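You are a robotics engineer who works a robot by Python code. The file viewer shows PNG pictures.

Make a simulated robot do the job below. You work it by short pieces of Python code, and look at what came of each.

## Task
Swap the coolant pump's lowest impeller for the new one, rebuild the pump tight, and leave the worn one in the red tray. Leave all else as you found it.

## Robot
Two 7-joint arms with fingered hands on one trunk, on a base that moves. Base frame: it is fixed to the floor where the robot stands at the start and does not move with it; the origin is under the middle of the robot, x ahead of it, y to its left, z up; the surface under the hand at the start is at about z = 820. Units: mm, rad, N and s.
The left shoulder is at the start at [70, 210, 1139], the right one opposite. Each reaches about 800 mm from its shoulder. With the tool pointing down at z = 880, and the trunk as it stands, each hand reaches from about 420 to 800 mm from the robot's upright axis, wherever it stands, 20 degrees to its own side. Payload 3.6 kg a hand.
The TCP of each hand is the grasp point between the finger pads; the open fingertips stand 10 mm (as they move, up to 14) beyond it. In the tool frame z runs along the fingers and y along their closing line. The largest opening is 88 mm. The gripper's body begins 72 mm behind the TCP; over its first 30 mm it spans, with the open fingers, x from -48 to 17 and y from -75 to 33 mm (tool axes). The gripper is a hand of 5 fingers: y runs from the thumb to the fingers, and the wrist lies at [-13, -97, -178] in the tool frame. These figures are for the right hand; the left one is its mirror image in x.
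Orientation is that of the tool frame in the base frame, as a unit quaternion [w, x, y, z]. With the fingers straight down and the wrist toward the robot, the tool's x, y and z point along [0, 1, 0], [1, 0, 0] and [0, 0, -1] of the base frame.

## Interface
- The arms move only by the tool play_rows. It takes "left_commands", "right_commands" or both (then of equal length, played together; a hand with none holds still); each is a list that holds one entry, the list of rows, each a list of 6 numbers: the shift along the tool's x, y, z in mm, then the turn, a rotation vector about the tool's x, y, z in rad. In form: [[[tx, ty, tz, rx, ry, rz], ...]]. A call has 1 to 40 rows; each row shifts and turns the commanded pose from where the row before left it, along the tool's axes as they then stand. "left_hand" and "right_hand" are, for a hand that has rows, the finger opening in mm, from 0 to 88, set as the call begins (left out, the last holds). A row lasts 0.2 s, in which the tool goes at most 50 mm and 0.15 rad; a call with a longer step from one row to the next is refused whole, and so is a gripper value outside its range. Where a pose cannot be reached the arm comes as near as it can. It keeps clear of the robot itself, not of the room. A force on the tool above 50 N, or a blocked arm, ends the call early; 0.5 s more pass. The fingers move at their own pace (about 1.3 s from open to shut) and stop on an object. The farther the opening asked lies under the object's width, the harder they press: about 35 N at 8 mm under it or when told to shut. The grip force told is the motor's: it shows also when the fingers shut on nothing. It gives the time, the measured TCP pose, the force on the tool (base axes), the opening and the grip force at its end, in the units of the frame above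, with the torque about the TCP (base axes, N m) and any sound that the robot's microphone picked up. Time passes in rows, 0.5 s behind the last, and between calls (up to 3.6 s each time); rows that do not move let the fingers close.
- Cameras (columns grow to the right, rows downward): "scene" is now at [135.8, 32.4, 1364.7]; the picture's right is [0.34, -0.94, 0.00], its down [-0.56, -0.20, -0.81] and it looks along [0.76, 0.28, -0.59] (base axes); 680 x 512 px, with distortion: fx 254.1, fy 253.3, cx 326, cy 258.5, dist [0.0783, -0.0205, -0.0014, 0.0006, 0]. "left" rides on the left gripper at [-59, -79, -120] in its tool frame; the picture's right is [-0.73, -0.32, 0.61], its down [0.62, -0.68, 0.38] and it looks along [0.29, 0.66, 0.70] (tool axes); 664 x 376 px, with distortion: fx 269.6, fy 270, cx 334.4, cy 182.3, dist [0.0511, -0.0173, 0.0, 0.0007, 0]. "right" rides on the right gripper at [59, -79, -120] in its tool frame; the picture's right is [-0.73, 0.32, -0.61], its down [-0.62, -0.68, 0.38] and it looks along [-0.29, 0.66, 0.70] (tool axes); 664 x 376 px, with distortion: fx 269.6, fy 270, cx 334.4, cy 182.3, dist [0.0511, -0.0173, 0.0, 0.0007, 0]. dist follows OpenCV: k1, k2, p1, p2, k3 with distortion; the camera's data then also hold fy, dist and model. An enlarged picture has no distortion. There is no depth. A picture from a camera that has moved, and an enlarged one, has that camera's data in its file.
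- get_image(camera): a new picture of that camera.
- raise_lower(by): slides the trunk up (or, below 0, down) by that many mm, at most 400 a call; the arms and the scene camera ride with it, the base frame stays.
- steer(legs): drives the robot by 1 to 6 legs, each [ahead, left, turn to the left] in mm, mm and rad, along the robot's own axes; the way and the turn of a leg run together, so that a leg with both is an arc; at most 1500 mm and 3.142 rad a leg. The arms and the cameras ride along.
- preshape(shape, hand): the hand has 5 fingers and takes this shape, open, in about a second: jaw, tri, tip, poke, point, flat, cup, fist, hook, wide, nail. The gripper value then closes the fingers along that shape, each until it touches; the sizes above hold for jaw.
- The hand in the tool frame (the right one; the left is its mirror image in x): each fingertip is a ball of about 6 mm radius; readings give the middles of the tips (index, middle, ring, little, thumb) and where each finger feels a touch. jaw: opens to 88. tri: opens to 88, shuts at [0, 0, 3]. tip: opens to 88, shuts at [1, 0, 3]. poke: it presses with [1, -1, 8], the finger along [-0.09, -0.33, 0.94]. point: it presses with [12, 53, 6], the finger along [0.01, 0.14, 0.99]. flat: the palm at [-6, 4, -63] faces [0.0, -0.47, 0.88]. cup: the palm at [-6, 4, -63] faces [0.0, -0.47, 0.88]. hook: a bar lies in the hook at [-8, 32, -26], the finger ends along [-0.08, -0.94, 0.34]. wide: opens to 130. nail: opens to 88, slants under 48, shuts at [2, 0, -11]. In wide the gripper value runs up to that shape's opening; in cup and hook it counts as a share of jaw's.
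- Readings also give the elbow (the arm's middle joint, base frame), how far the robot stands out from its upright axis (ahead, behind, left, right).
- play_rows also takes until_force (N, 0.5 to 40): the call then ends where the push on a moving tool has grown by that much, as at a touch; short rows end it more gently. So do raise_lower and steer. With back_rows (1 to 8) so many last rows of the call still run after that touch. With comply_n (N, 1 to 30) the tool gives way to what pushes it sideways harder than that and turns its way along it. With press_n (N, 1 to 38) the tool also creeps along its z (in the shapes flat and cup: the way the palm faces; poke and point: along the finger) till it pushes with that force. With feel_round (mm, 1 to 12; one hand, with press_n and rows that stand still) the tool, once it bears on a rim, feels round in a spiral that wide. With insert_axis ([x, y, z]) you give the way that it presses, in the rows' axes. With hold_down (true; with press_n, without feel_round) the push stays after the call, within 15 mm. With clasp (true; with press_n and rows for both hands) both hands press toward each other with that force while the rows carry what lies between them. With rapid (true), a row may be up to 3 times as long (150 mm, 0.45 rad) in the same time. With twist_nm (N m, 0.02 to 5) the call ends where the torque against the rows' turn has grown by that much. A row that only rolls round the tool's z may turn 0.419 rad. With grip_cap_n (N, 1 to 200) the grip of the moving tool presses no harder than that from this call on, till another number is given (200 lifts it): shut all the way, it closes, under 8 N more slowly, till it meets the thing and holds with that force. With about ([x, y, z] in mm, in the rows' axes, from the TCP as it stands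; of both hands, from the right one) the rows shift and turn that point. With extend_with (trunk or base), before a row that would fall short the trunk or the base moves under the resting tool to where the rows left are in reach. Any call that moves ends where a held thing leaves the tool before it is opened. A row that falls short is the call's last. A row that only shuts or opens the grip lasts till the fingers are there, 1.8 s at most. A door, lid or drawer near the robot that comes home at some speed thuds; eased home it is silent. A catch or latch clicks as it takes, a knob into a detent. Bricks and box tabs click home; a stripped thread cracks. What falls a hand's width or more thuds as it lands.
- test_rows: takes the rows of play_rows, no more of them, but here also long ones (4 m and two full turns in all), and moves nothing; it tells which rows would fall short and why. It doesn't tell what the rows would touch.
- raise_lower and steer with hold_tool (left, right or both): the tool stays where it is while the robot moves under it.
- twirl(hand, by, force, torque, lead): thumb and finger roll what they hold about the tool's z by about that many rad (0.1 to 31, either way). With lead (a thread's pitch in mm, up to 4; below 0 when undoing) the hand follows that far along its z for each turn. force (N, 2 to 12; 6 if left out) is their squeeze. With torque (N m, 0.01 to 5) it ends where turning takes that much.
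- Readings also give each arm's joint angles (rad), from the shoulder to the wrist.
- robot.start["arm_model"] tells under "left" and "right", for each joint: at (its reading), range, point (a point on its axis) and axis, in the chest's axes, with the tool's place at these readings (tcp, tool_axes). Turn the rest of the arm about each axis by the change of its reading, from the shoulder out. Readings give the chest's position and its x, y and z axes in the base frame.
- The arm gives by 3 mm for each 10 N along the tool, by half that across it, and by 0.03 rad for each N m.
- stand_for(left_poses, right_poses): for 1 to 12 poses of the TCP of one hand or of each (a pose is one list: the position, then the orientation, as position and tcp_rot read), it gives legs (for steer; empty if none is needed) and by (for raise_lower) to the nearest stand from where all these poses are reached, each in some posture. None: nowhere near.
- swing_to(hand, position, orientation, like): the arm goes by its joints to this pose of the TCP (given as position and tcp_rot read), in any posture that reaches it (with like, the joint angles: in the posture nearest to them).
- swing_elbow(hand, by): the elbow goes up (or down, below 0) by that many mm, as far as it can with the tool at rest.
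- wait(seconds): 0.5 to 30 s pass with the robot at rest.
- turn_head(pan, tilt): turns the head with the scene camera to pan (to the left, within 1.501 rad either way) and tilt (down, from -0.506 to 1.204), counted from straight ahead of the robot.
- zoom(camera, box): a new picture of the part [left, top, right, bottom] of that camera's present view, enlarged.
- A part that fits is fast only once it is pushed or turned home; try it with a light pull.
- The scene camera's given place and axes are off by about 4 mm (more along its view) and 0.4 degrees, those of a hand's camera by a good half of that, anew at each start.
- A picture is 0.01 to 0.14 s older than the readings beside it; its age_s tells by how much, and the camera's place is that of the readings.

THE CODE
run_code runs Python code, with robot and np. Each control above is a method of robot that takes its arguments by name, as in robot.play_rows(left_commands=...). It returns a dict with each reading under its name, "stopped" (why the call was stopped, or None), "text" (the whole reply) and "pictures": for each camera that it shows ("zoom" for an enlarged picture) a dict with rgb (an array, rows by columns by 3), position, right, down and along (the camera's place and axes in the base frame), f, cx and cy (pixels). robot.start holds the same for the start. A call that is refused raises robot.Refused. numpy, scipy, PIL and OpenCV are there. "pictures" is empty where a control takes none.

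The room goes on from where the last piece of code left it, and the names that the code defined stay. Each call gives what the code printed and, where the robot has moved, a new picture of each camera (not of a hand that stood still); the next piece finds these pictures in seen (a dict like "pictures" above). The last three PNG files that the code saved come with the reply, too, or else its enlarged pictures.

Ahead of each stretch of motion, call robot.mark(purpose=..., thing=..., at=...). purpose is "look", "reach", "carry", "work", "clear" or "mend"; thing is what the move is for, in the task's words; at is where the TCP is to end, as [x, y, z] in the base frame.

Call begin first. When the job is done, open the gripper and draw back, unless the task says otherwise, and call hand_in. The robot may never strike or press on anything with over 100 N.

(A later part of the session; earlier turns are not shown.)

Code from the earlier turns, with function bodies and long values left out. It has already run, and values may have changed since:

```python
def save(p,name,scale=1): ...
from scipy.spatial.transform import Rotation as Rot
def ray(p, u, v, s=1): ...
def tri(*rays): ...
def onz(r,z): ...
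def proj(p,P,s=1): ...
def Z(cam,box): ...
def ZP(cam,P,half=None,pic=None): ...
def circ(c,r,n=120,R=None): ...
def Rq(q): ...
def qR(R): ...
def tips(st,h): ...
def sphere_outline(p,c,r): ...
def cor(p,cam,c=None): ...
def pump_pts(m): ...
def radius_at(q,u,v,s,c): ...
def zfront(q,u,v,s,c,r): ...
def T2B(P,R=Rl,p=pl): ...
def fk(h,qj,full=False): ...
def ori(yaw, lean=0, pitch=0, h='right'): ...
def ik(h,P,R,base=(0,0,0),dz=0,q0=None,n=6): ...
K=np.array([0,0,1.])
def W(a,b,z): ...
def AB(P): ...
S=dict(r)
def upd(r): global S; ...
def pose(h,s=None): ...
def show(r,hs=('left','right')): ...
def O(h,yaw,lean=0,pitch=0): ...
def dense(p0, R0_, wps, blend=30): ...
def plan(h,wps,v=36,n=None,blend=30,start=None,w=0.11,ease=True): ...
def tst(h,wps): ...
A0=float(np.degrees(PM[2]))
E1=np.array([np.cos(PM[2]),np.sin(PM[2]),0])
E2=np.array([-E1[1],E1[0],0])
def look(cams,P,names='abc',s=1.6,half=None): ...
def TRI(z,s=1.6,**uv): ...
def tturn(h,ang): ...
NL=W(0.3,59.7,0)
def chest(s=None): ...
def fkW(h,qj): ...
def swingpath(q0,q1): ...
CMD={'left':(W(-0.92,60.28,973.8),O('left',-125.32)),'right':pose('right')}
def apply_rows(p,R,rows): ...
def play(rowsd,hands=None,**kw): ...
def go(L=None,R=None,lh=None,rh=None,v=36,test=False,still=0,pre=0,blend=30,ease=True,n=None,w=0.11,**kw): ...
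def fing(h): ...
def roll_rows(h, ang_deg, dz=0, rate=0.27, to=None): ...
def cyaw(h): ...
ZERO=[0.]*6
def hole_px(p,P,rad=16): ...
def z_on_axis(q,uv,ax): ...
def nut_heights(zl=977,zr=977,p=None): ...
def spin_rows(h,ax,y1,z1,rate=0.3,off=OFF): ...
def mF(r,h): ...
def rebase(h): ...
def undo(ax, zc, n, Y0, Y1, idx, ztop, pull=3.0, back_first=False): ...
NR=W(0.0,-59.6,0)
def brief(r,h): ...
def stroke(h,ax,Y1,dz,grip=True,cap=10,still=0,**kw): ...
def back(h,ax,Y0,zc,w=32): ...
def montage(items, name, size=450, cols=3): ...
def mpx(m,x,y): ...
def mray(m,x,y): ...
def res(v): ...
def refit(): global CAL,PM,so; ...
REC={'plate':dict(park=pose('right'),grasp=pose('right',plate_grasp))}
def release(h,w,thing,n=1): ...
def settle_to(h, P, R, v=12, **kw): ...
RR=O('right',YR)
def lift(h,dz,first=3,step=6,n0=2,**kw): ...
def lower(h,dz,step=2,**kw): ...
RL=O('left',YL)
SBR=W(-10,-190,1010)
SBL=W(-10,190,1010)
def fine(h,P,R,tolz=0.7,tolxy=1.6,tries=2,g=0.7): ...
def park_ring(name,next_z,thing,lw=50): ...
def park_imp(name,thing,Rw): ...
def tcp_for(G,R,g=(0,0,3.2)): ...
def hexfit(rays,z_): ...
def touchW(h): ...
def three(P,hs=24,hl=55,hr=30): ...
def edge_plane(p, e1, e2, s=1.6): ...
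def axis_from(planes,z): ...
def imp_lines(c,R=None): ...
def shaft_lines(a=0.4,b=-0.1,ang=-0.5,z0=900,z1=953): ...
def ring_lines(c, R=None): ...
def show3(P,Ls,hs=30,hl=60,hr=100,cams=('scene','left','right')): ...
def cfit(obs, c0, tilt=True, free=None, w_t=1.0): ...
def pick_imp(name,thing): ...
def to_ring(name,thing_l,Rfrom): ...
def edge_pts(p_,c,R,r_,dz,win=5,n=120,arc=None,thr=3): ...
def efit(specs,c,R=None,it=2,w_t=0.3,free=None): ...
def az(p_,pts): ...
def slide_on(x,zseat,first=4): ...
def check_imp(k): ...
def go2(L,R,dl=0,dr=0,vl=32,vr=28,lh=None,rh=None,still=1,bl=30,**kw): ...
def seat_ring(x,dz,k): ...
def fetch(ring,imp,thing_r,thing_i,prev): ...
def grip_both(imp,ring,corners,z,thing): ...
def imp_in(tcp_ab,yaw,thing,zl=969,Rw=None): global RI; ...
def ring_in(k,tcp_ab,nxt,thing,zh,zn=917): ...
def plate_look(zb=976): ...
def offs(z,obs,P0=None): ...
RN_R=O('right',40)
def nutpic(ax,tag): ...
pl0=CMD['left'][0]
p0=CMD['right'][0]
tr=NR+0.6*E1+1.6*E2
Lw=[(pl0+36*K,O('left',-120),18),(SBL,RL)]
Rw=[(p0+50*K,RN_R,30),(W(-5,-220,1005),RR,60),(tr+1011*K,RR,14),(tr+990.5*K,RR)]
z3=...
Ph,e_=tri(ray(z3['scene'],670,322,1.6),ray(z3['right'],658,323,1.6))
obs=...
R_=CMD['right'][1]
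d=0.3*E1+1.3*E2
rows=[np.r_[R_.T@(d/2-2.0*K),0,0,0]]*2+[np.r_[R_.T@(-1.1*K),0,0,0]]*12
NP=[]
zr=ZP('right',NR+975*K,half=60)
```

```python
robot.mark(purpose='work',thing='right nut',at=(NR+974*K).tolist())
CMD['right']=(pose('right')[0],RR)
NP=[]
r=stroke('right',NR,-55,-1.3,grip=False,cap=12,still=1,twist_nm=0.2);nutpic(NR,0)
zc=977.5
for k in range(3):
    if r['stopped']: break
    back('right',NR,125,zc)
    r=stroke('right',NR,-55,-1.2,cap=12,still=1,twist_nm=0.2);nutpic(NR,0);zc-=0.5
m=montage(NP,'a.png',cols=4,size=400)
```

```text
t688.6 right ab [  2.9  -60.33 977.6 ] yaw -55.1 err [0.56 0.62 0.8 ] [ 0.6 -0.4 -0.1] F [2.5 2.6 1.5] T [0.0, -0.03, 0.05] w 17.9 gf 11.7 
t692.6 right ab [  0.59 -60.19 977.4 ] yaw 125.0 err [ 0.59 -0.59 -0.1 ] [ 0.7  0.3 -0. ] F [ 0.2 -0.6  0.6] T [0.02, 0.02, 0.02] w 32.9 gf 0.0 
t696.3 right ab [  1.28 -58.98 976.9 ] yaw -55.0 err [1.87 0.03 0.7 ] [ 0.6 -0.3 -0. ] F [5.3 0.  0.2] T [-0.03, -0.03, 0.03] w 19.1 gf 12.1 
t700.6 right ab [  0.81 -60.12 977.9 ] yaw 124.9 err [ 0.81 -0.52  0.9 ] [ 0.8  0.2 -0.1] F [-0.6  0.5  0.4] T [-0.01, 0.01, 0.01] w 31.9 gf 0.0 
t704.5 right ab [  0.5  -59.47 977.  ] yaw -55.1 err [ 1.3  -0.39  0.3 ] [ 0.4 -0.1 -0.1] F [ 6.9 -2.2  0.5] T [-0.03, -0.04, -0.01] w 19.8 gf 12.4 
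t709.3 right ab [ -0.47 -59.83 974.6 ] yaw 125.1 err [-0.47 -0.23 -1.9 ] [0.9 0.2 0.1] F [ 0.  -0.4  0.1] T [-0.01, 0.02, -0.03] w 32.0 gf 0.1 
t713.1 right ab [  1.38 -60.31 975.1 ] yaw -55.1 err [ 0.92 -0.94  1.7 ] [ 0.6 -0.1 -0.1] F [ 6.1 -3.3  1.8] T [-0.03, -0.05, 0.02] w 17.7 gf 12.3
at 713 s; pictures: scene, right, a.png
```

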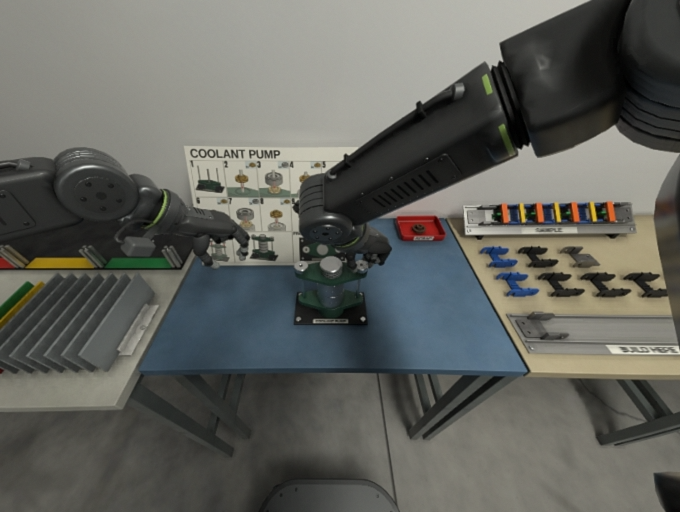

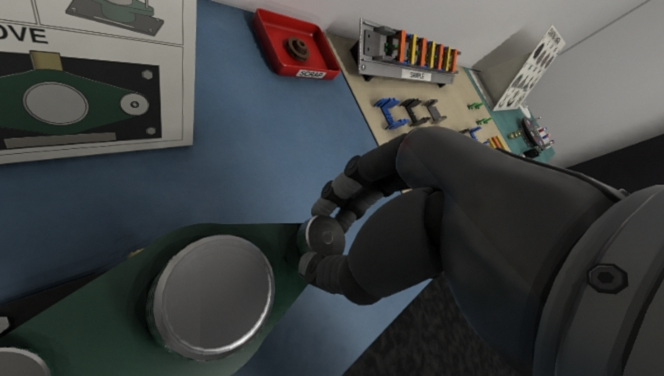

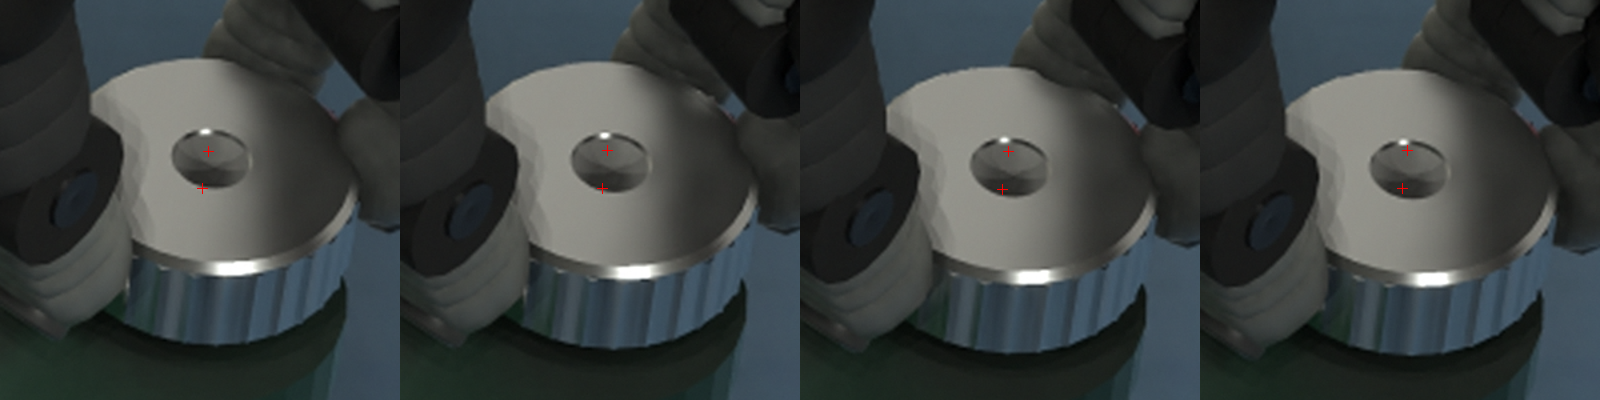

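```python
NP=[];NR2=NR+0.7*E1-0.2*E2
for k in range(6):
    back('right',NR2,125,zc)
    p,R=CMD['right'];off=R.T@(np.array([NR2[0],NR2[1],p[2]])-p)
    rows=[ZERO]*2+spin_rows('right',NR2,-55,p[2]-0.8,rate=0.3 if k<4 else 0.2,off=off)+[ZERO]
    r=play({'right':rows},{'right':0},grip_cap_n=12,twist_nm=0.1);nutpic(NR,0);zc-=0.5
    if r['stopped']: print(r['stopped']);break
m=montage(NP,'a.png',cols=3,size=400)
```

```text
t718.3 right ab [ -0.85 -59.67 977.1 ] yaw 124.9 err [-1.55  0.13  1.1 ] [ 0.3  0.2 -0.1] F [0.5 0.3 0.1] T [0.01, 0.01, -0.01] w 30.9 gf 0.1 
t722.3 right ab [  2.41 -58.84 974.9 ] yaw -55.0 err [ 0.17  1.08 -1.4 ] [ 0.3 -0.2 -0. ] F [3.1 0.4 0.7] T [-0.04, -0.01, 0.01] w 18.8 gf 11.9 
t726.3 right ab [  1.44 -57.89 975.8 ] yaw 124.9 err [0.74 1.91 0.3 ] [ 0.6  0.3 -0.1] F [ 0.3 -0.5 -0.4] T [0.01, 0.01, -0.03] w 32.3 gf 0.1 
t730.1 right ab [  2.1  -61.63 976.  ] yaw -55.1 err [2.14 0.08 1.  ] [ 0.7 -0.2 -0.1] F [1.9 1.5 1.6] T [-0.01, -0.02, 0.03] w 18.8 gf 12.1 
t734.1 right ab [  1.6  -61.55 973.6 ] yaw 124.9 err [ 0.9  -1.75 -1.4 ] [ 0.8 -0.2 -0.1] F [-0.1 -0.1 -1.1] T [0.04, 0.02, 0.05] w 32.0 gf 0.0 
t738.0 right ab [  1.55 -58.51 973.  ] yaw -55.0 err [ 1.75 -0.47  0.2 ] [ 0.5 -0.3 -0. ] F [ 3.8 -2.7  2.3] T [-0.01, -0.06, 0.04] w 19.1 gf 12.0 
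t743.1 right ab [  1.84 -59.26 974.7 ] yaw 125.1 err [1.14 0.54 0.2 ] [0.3 0.1 0.1] F [-0.2 -0.2  0.4] T [0.02, 0.02, 0.0] w 32.6 gf 0.1 
t746.8 right ab [  0.23 -59.93 974.6 ] yaw -54.9 err [0.67 0.4  0.7 ] [ 0.5 -0.4  0.1] F [ 5.1  0.8 -0.2] T [0.02, -0.03, 0.01] w 19.7 gf 12.2 
t751.2 right ab [  0.74 -59.91 973.3 ] yaw 125.1 err [ 0.04 -0.11 -0.7 ] [0.6 0.3 0.1] F [ 0.2 -0.1 -0.5] T [-0.03, 0.0, -0.02] w 31.1 gf 0.0 
t756.3 right ab [  2.33 -58.73 973.8 ] yaw -43.2 err [0. 0. 0.] [0. 0. 0.] F [ 3.2  0.4 -0.3] T [-0.01, -0.01, 0.06] w 17.2 gf 12.0 ['stopped in row 18 (right hand): the torque grew by the amount asked; the commanded pose is now the measured one']
stopped in row 18 (right hand): the torque grew by the amount asked; the commanded pose is now the measured one
at 756 s; pictures: scene, right, a.png
```

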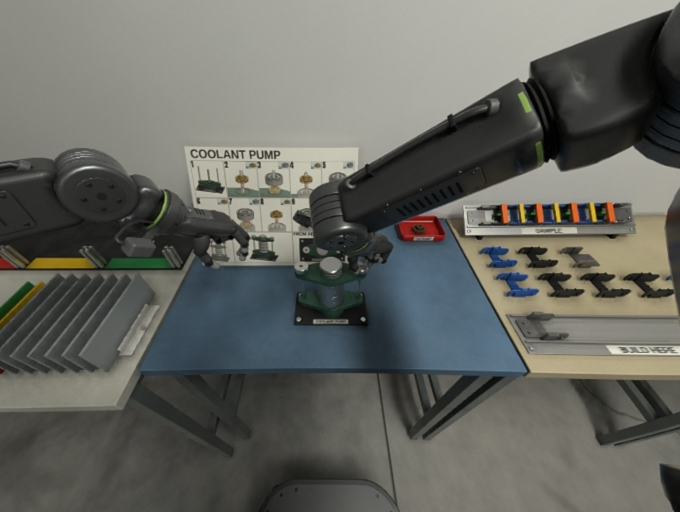

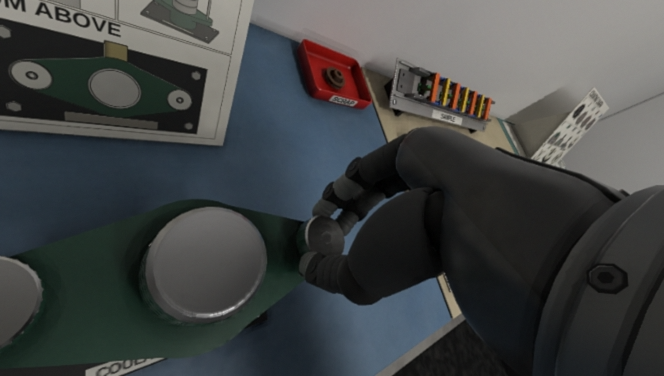

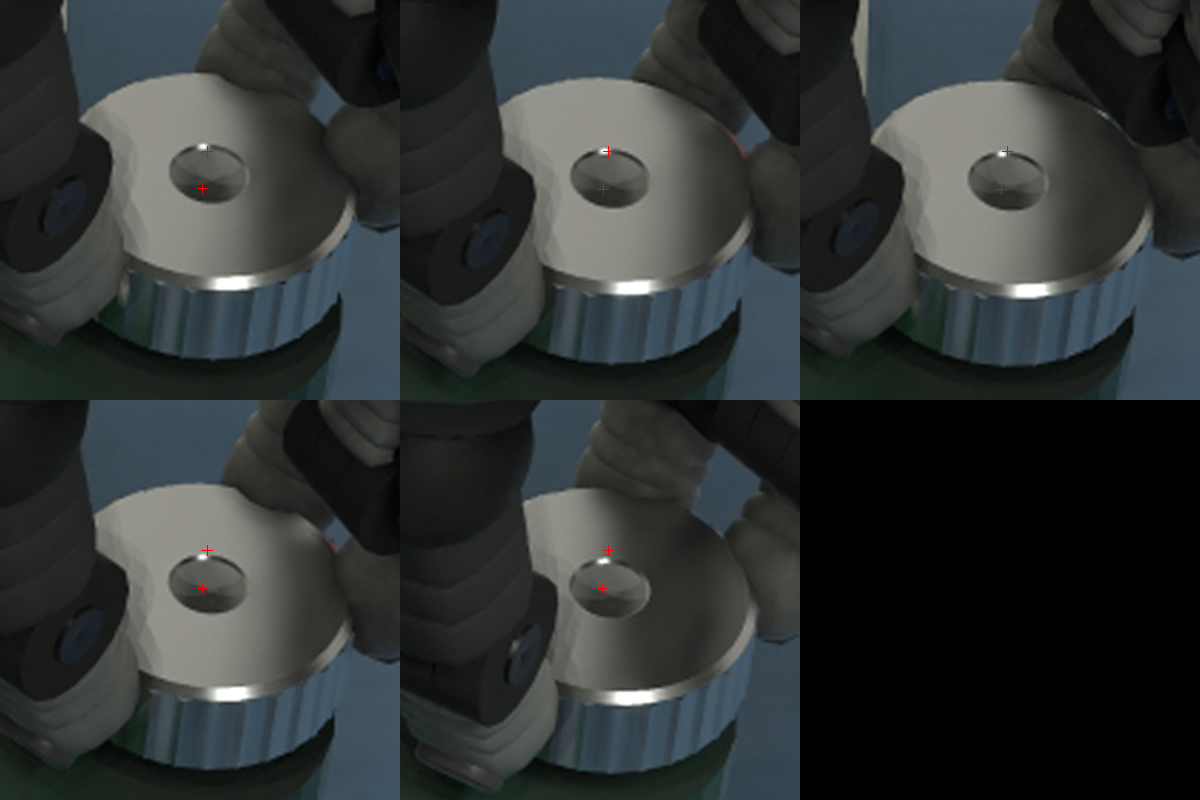

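```python
p=Z('left',[150,300,330,376]);save(p,'a.png',1.6)
p=Z('scene',[195,225,300,270]);save(p,'b.png',1.6)
p=Z('left',[150,35,360,160]);save(p,'c.png',1.6)
```

```text
at 756 s; pictures: a.png, b.png, c.png
```

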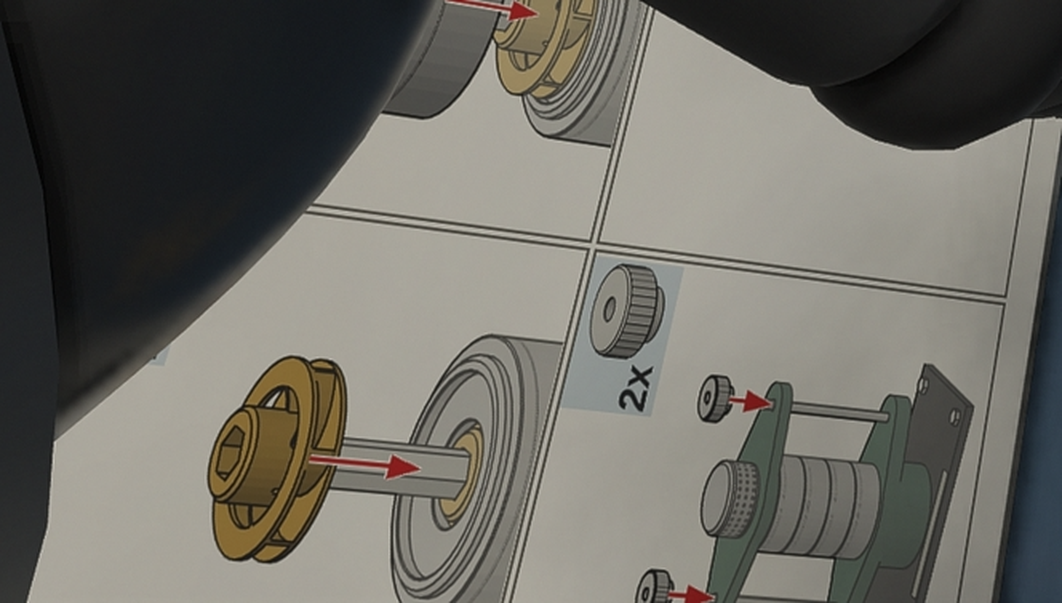

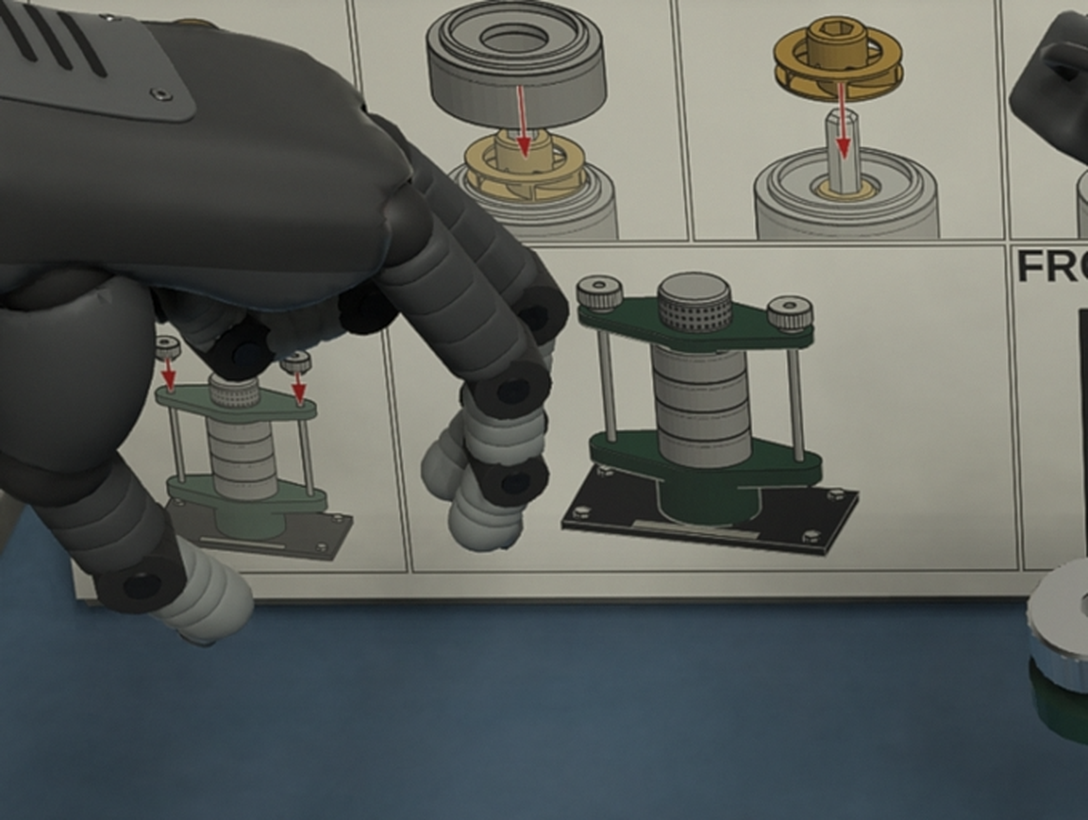

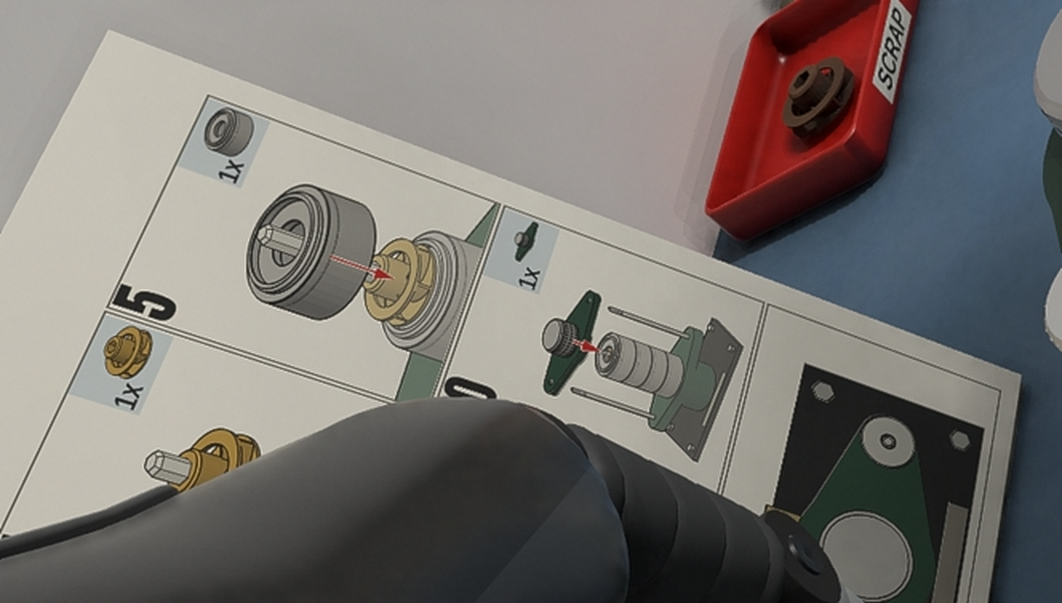

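```python
CMD['right']=(pose('right')[0],O('right',round(cyaw('right'),1)))
back('right',NR2,85,974.0)
def tighten(h,ax,Y1,cap,tw,rate=0.08,grip=True):
    p,R=CMD[h];off=R.T@(np.array([ax[0],ax[1],p[2]])-p)
    if grip: play({h:[ZERO]*2},{h:0},grip_cap_n=cap);fing(h);nutpic(ax,0)
    r=play({h:spin_rows(h,ax,Y1,p[2]-0.1,rate=rate,off=off)+[ZERO]*2},grip_cap_n=cap,twist_nm=tw);fing(h);nutpic(ax,0)
    print([l for l in r['text'].split('\n') if 'sound' in l.lower() or 'heard' in l.lower() or 'microphone' in l.lower()]);return r
NP=[]
r=tighten('right',NR2,-15,22,0.25)
m=montage(NP,'a.png',cols=3,size=500)
```

```text
t759.7 right ab [ -2.07 -61.11 973.2 ] yaw 85.3 err [-2.77 -1.31 -0.8 ] [0.9 0.  0.3] F [ 0.2 -0.6 -0.2] T [0.01, -0.04, 0.0] w 32.5 gf 0.1 
t761.1 right ab [ -2.33 -61.47 973.2 ] yaw 85.4 err [-0.26 -0.37  0.  ] [1.  0.  0.4] F [-0.2  0.3 -0.2] T [-0.01, -0.01, 0.01] w 20.6 gf 16.1 
  tips [[6.9, 14.5, 3.0], [-7.2, 16.9, 3.2], [-20.6, -5.4, -49.7], [-29.6, -7.1, -54.3], [0.4, -16.2, 1.8]] touch [[5.1, 10.7, 2.2], [-6.7, 13.6, 3.0], None, None, [0.2, -11.3, 2.1]]
t768.2 right ab [  3.86 -49.15 975.9 ] yaw -14.2 err [3.96 7.69 2.8 ] [ 1.  -0.4  0.9] F [13.3 18.2  1.5] T [0.03, -0.06, 0.23] w 1.9 gf 22.4 
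  tips [[4.4, 6.4, 3.2], [-2.2, 13.7, 5.1], [-21.5, -3.2, -55.2], [-31.6, -4.5, -59.1], [7.1, 4.1, -1.1]] touch [None, [-4.3, 10.7, 3.8], None, None, None]
[]
at 768 s; pictures: scene, right, a.png
```

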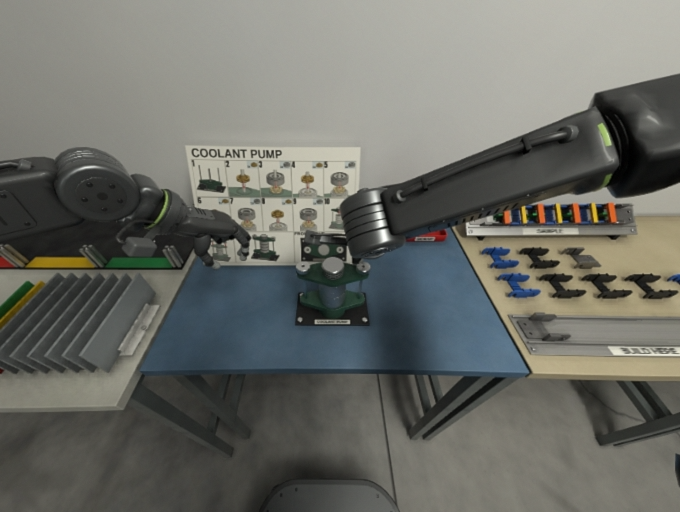

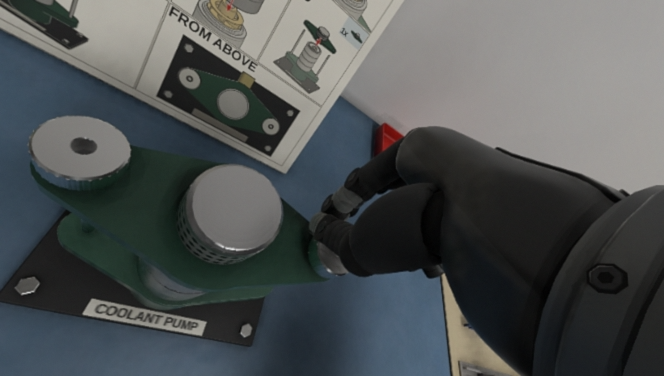

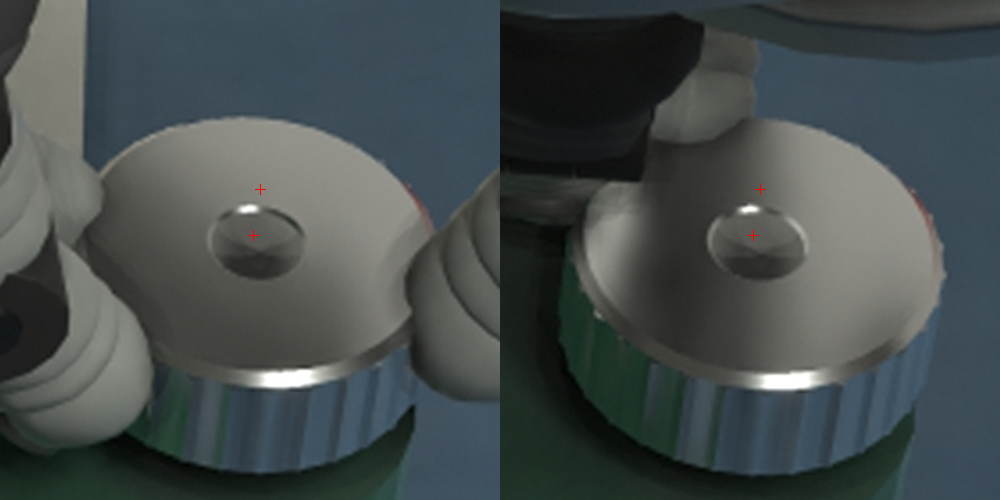

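```python
robot.mark(purpose='mend',thing='right nut',at=(NR2+973.5*K).tolist())
R_=CMD['right'][1]
r=play({'right':[np.r_[R_.T@(2.2*E1+4.6*E2+1.0*K),0,0,0]]*2});fing('right')
r=play({'right':[ZERO]*2},{'right':36});fing('right');rebase('right')
p=ZP('scene',NR+975*K,half=30);save(p,'a.png',1.6)
p=ZP('right',NR+975*K,half=80);save(p,'b.png',1.6)
```

```text
t769.5 right ab [  9.4  -46.54 975.3 ] yaw -14.6 err [0. 0. 0.] [0. 0. 0.] F [ 6.2  1.8 -2.3] T [-0.01, 0.0, 0.08] w 0.5 gf 22.2 ['stopped in row 2 (right hand): the held thing left the tool; the commanded pose is now the measured one']
  tips [[4.4, 6.4, 3.2], [-3.9, 8.4, 4.2], [-21.5, -3.2, -55.2], [-31.6, -4.5, -59.1], [3.9, 3.9, -1.7]] touch [None, [-5.3, 5.9, 2.8], None, None, None]
t771.3 right ab [  9.34 -46.93 977.7 ] yaw -14.6 err [-0.06 -0.4   2.4 ] [-0.1  0.1  0. ] F [ 2.   0.7 -0.5] T [-0.03, 0.0, 0.0] w 36.1 gf 0.1 
  tips [[7.0, 23.4, 4.5], [-6.2, 23.9, 3.0], [-21.1, -5.9, -46.1], [-30.4, -7.5, -52.7], [-0.2, -24.9, 1.8]] touch None
at 771 s; pictures: scene, right, a.png, b.png
```

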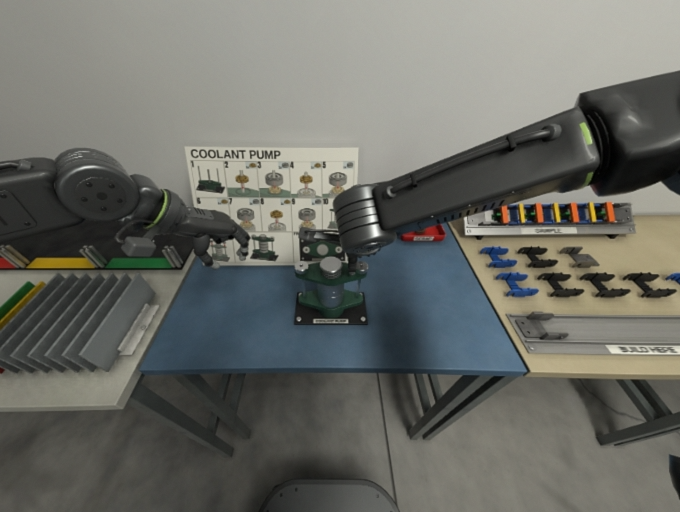

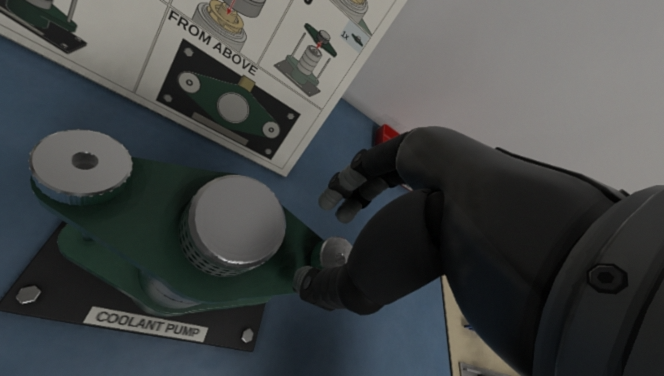

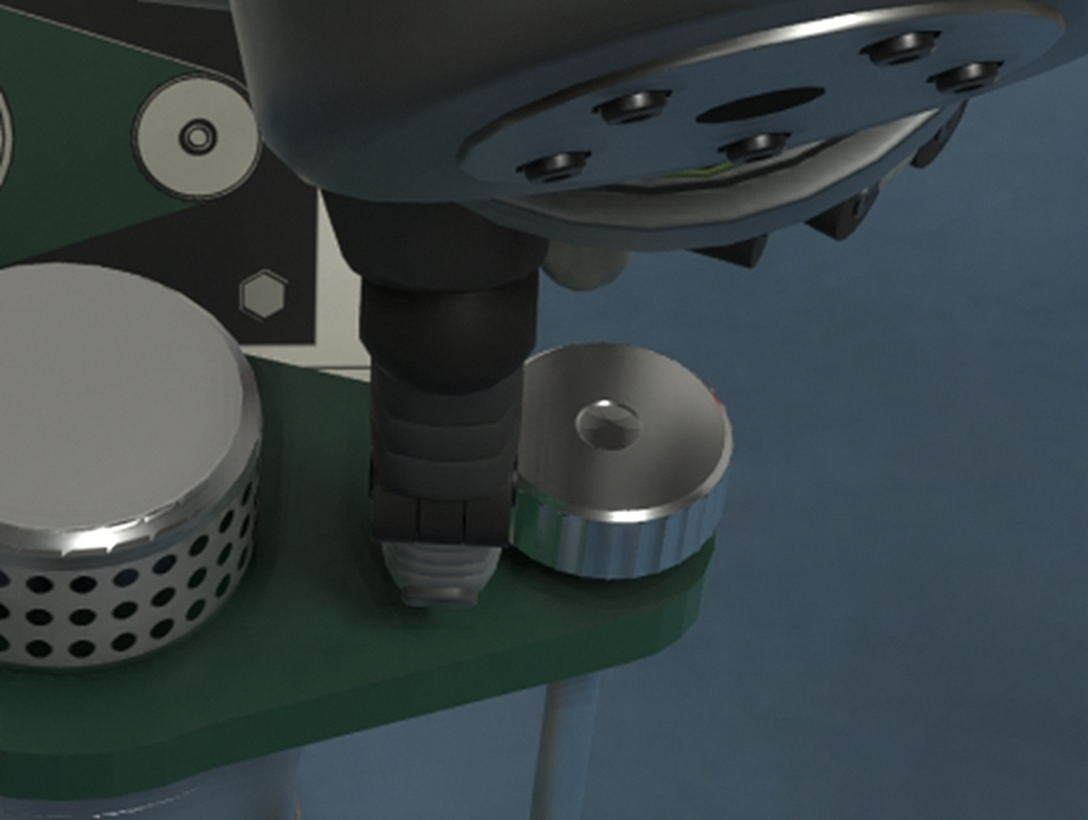

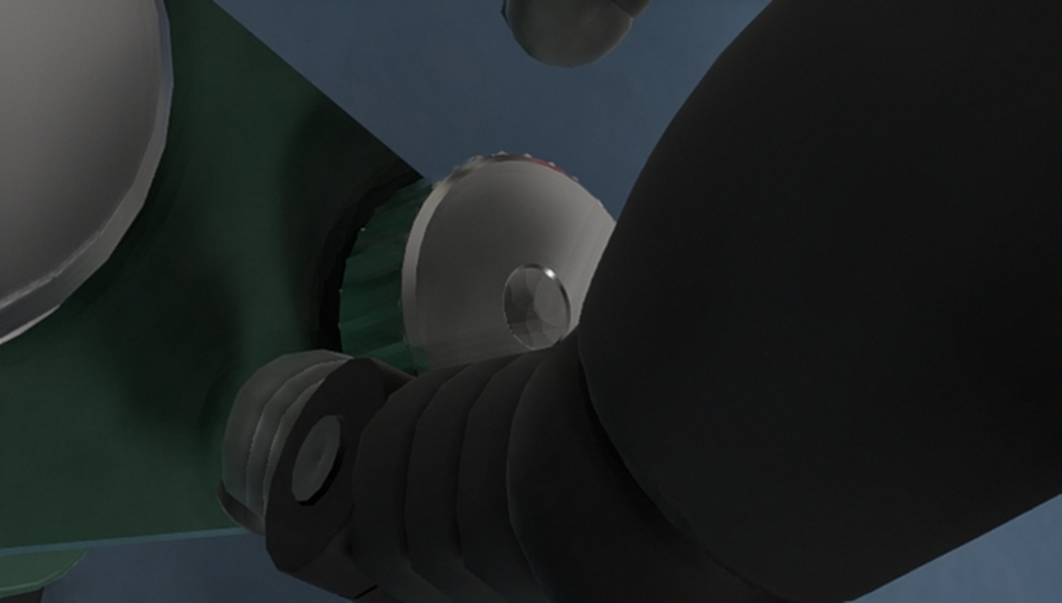

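```python
CMD['right']=(pose('right')[0],O('right',round(cyaw('right'),1)))
RG=O('right',70);tgt=NR2+973*K
go(R=[(tgt+1*K,O('right',10),3),(tgt,RG)],v=12,w=0.25,still=1)
fine('right',tgt,RG,tolz=1.2,tolxy=1.0,tries=1)
rebase('right')
robot.mark(purpose='work',thing='right nut',at=tgt.tolist())
r=play({'right':[ZERO]*2},{'right':0},grip_cap_n=22);fing('right')
NP=[];nutpic(NR,0)
def step_turn(h,ax,dY,tw=0.35,cap=22):
    p,R=CMD[h];off=R.T@(np.array([ax[0],ax[1],p[2]])-p)
    Y=np.degrees(np.arctan2(R[1,1],R[0,1]))-A0
    rows=[];n=max(2,int(np.ceil(abs(dY)/4)))
    for k in range(n):
        Rn_=Rot.from_rotvec(np.radians(dY/n)*K).as_matrix()@R;pn=p+R@off-Rn_@off
        rows.append(np.r_[R.T@(pn-p),Rot.from_matrix(R.T@Rn_).as_rotvec()]);p,R=pn,Rn_
    r=play({h:rows},grip_cap_n=cap,twist_nm=tw);fing(h);nutpic(ax,0);return r
r=step_turn('right',NR2,-10)
m=montage(NP,'a.png',cols=3,size=500)
```

```text
Traceback (most recent call last):
  File "code158", line 3, in <module>
    go(R=[(tgt+1*K,O('right',10),3),(tgt,RG)],v=12,w=0.25,still=1)
    ~~^^^^^^^^^^^^^^^^^^^^^^^^^^^^^^^^^^^^^^^^^^^^^^^^^^^^^^^^^^^^
  File "code30", line 30, in go
    return play(rows,dict(left=lh,right=rh),**kw)
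  File "code30", line 16, in play
    r=upd(robot.play_rows(**a,**kw))
          ~~~~~~~~~~~~~~~^^^^^^^^^^
Refused: row 2 steps farther than a row can; nothing moved
at 771 s; pictures: scene
```

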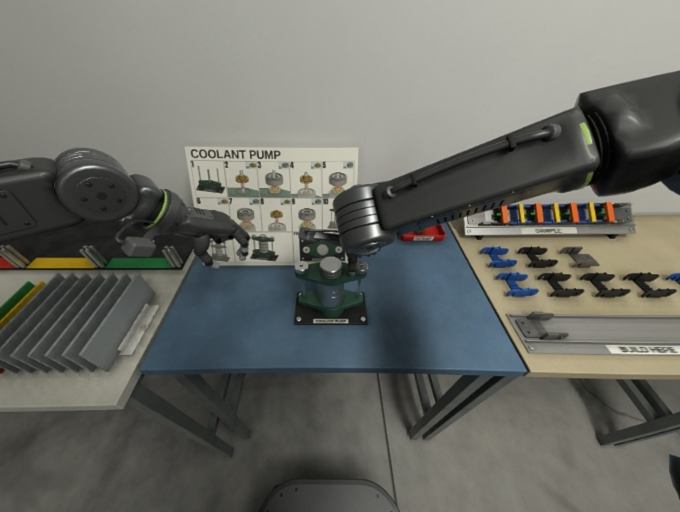

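```python
go(R=[(tgt+1*K,O('right',10),3),(tgt,RG)],v=12,w=0.14,still=1)
fine('right',tgt,RG,tolz=1.2,tolxy=1.0,tries=1)
rebase('right')
robot.mark(purpose='work',thing='right nut',at=tgt.tolist())
r=play({'right':[ZERO]*2},{'right':0},grip_cap_n=22);fing('right')
NP=[];nutpic(NR,0)
def step_turn(h,ax,dY,tw=0.35,cap=22):
    p,R=CMD[h];off=R.T@(np.array([ax[0],ax[1],p[2]])-p)
    rows=[];n=max(2,int(np.ceil(abs(dY)/4)))
    for k in range(n):
        Rn_=Rot.from_rotvec(np.radians(dY/n)*K).as_matrix()@R;pn=p+R@off-Rn_@off
        rows.append(np.r_[R.T@(pn-p),Rot.from_matrix(R.T@Rn_).as_rotvec()]);p,R=pn,Rn_
    r=play({h:rows},grip_cap_n=cap,twist_nm=tw);fing(h);nutpic(ax,0);return r
r=step_turn('right',NR2,-12)
m=montage(NP,'a.png',cols=3,size=500)
```

```text
t774.5 right ab [  0.27 -60.34 971.8 ] yaw 69.7 err [-0.43 -0.54 -1.2 ] [ 0.7 -0.2 -0.3] F [ 0.2 -0.5  0. ] T [0.0, -0.02, -0.01] w 36.1 gf 0.1 
t774.8 right ab [  0.35 -60.46 972.  ] yaw 69.7 err [-0.65 -1.04 -1.84] [ 0.7 -0.2 -0.3] F [ 0.5 -0.6  0.3] T [-0.06, 0.01, -0.02] w 36.1 gf 0.0 
t776.6 right ab [ -1.28 -59.2  971.6 ] yaw 69.7 err [-1.63  1.25 -0.4 ] [ 0.7 -0.2 -0.3] F [-0.9  0.7  0.2] T [0.03, -0.04, 0.01] w 16.5 gf 21.9 
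  tips [[7.4, 13.3, 2.7], [-8.2, 15.5, 2.8], [-21.1, -6.1, -51.7], [-30.5, -7.4, -57.0], [0.7, -14.5, 1.7]] touch [[5.5, 10.1, 3.0], [-7.2, 13.0, 2.7], None, None, [0.3, -11.6, 2.0]]
t777.9 right ab [ -1.77 -58.42 973.1 ] yaw 58.2 err [-1.99  1.95  1.1 ] [ 0.7 -0.1  0.2] F [-4.6  3.3  0.1] T [0.05, 0.0, 0.15] w 15.7 gf 21.7 
  tips [[8.1, 12.1, 3.1], [-7.2, 16.3, 4.1], [-21.0, -5.1, -54.1], [-30.9, -5.7, -59.4], [-2.7, -15.7, 1.8]] touch [[5.0, 10.8, 3.3], [-6.0, 13.6, 4.5], None, None, [-2.8, -11.8, 2.7]]
at 778 s; pictures: scene, right, a.png
```

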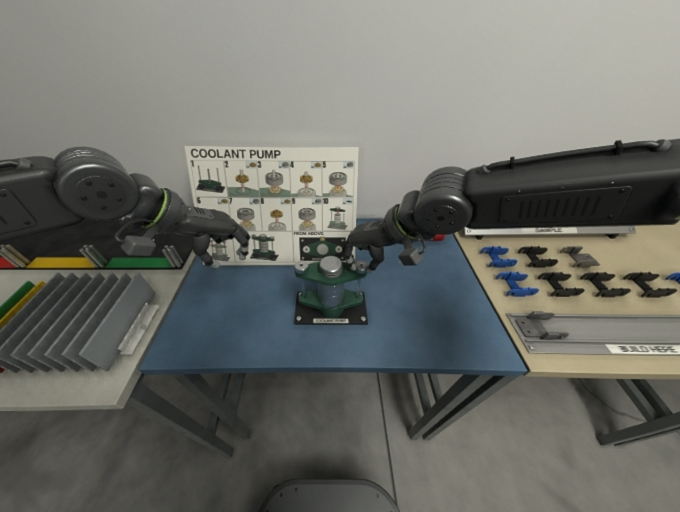

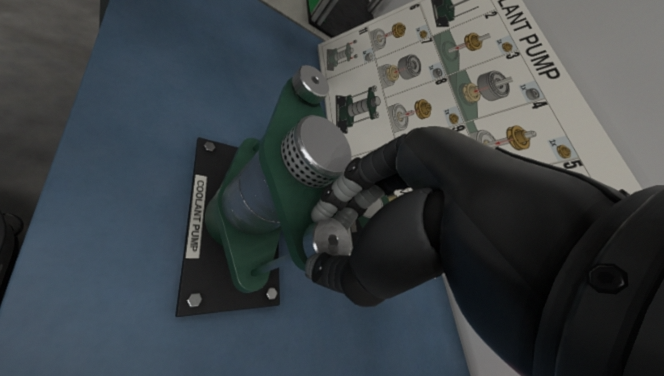

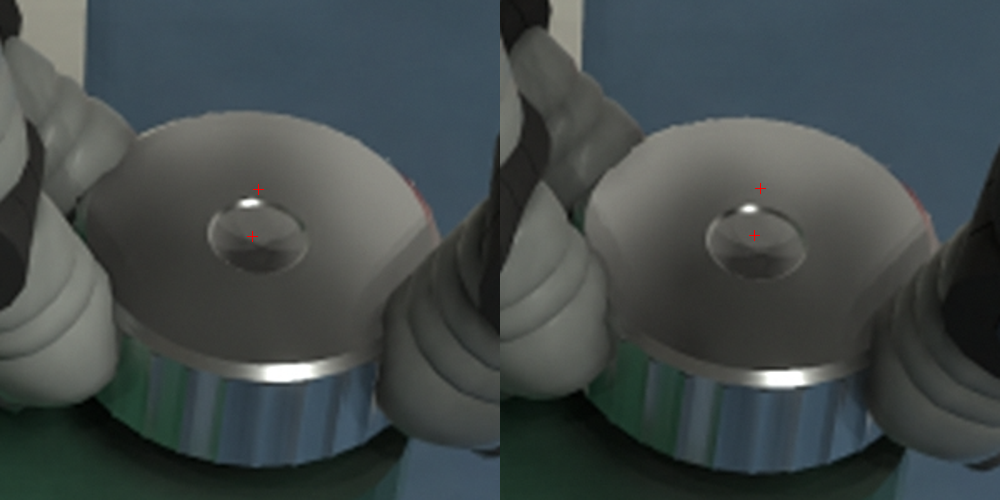

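```python
r=step_turn('right',NR2,-9,cap=30)
m=montage(NP,'a.png',cols=3,size=500)
```

```text
t779.0 right ab [ -1.36 -55.65 973.8 ] yaw 49.5 err [-1.5   4.64  1.8 ] [ 0.6 -0.1  0.5] F [-2.7  5.9  1. ] T [0.02, -0.01, 0.23] w 15.7 gf 29.8 
  tips [[2.0, 13.8, 3.7], [-6.0, 16.3, 2.7], [-21.5, -3.7, -54.8], [-31.2, -4.7, -59.8], [-1.5, -15.3, 2.9]] touch [[1.1, 12.2, 3.3], [-6.3, 13.5, 2.4], None, None, [-2.8, -12.6, 1.7]]
at 779 s; pictures: scene, right, a.png
```

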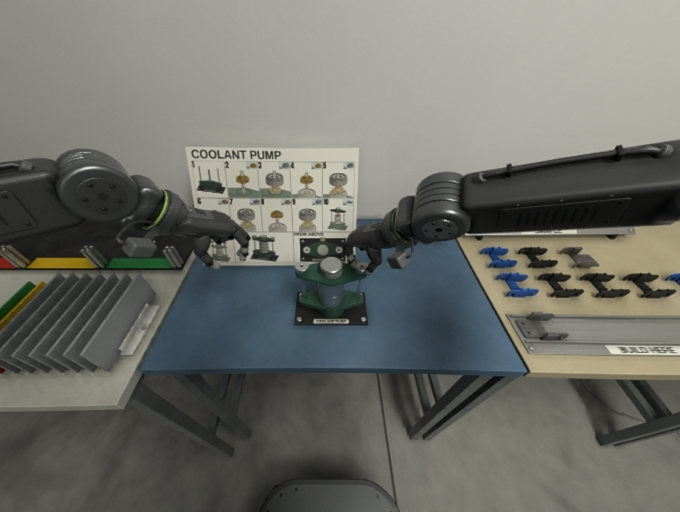

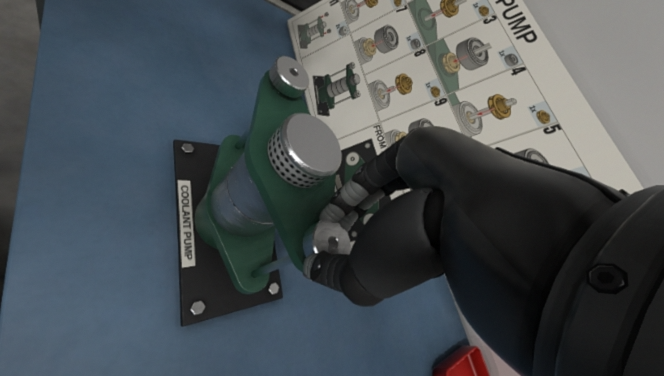

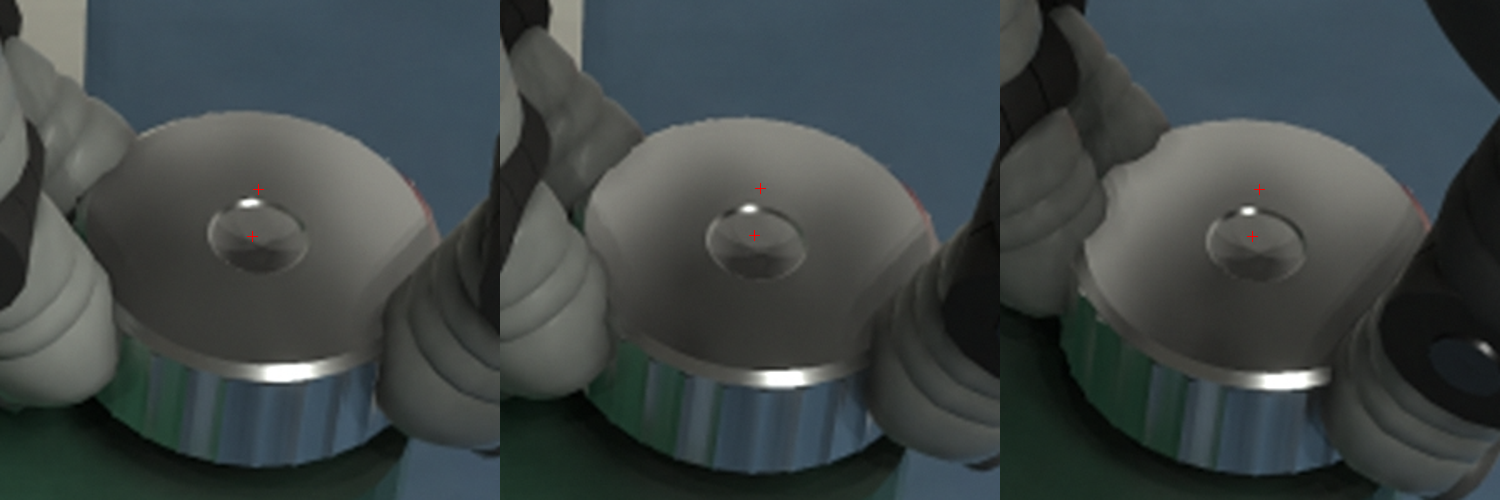

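```python
release('right',36,'right nut',n=2)
CMD['right']=(CMD['right'][0],O('right',round(cyaw('right'),1)))
NL2=NL+0.6*E1;RG=O('left',10);tgt=NL2+973*K
robot.mark(purpose='reach',thing='left nut',at=tgt.tolist())
p0=CMD['right'][0]
Rw=[(p0+36*K,CMD['right'][1],18),(SBR,RR)]
rebase('left')
Lw=[(NL2+1008*K,O('left',0),18),(tgt+10*K,RG,3),(tgt,RG)]
go2(Lw,Rw,dl=3,vl=22,vr=32,lh=36)
fine('left',tgt,RG,tolz=1.3,tolxy=1.3,tries=1);rebase('left')
p=ZP('right',NL+968*K,half=30);save(p,'a.png',1.6)
p=ZP('left',NL+975*K,half=70);save(p,'b.png',1.6)
```

```text
t781.6 right ab [ -1.33 -56.16 974.  ] yaw 49.8 err [-1.47  4.13  2.  ] [ 0.7 -0.1  0.8] F [ 0.1  0.5 -0.2] T [0.01, 0.02, -0.03] w 35.4 gf 0.0 
17 rows; least gap 248 every row is in reach left 
t786.2 left ab [ -0.54  57.06 975.4 ] yaw 9.9 err [-1.44 -2.64  2.4 ] [-0.  -1.2 -0.1] F [-0.5  0.5  0.1] T [0.0, 0.0, 0.03] w 36.7 gf 0.0 
t786.2 right ab [  -9.27 -194.3  1006.5 ] yaw 54.9 err [ 0.73 -4.3  -3.5 ] [ 0.7 -0.2 -0.1] F [-0.3  0.2 -1.2] T [0.03, 0.01, 0.03] w 34.8 gf 0.1 
t786.8 left ab [  1.42  58.69 974.2 ] yaw 9.9 err [-0.49 -2.86  2.88] [-0.  -1.2 -0.1] F [0.1 0.1 0. ] T [0.0, 0.0, 0.03] w 36.7 gf 0.1
at 787 s; pictures: scene, right, left, a.png, b.png
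```

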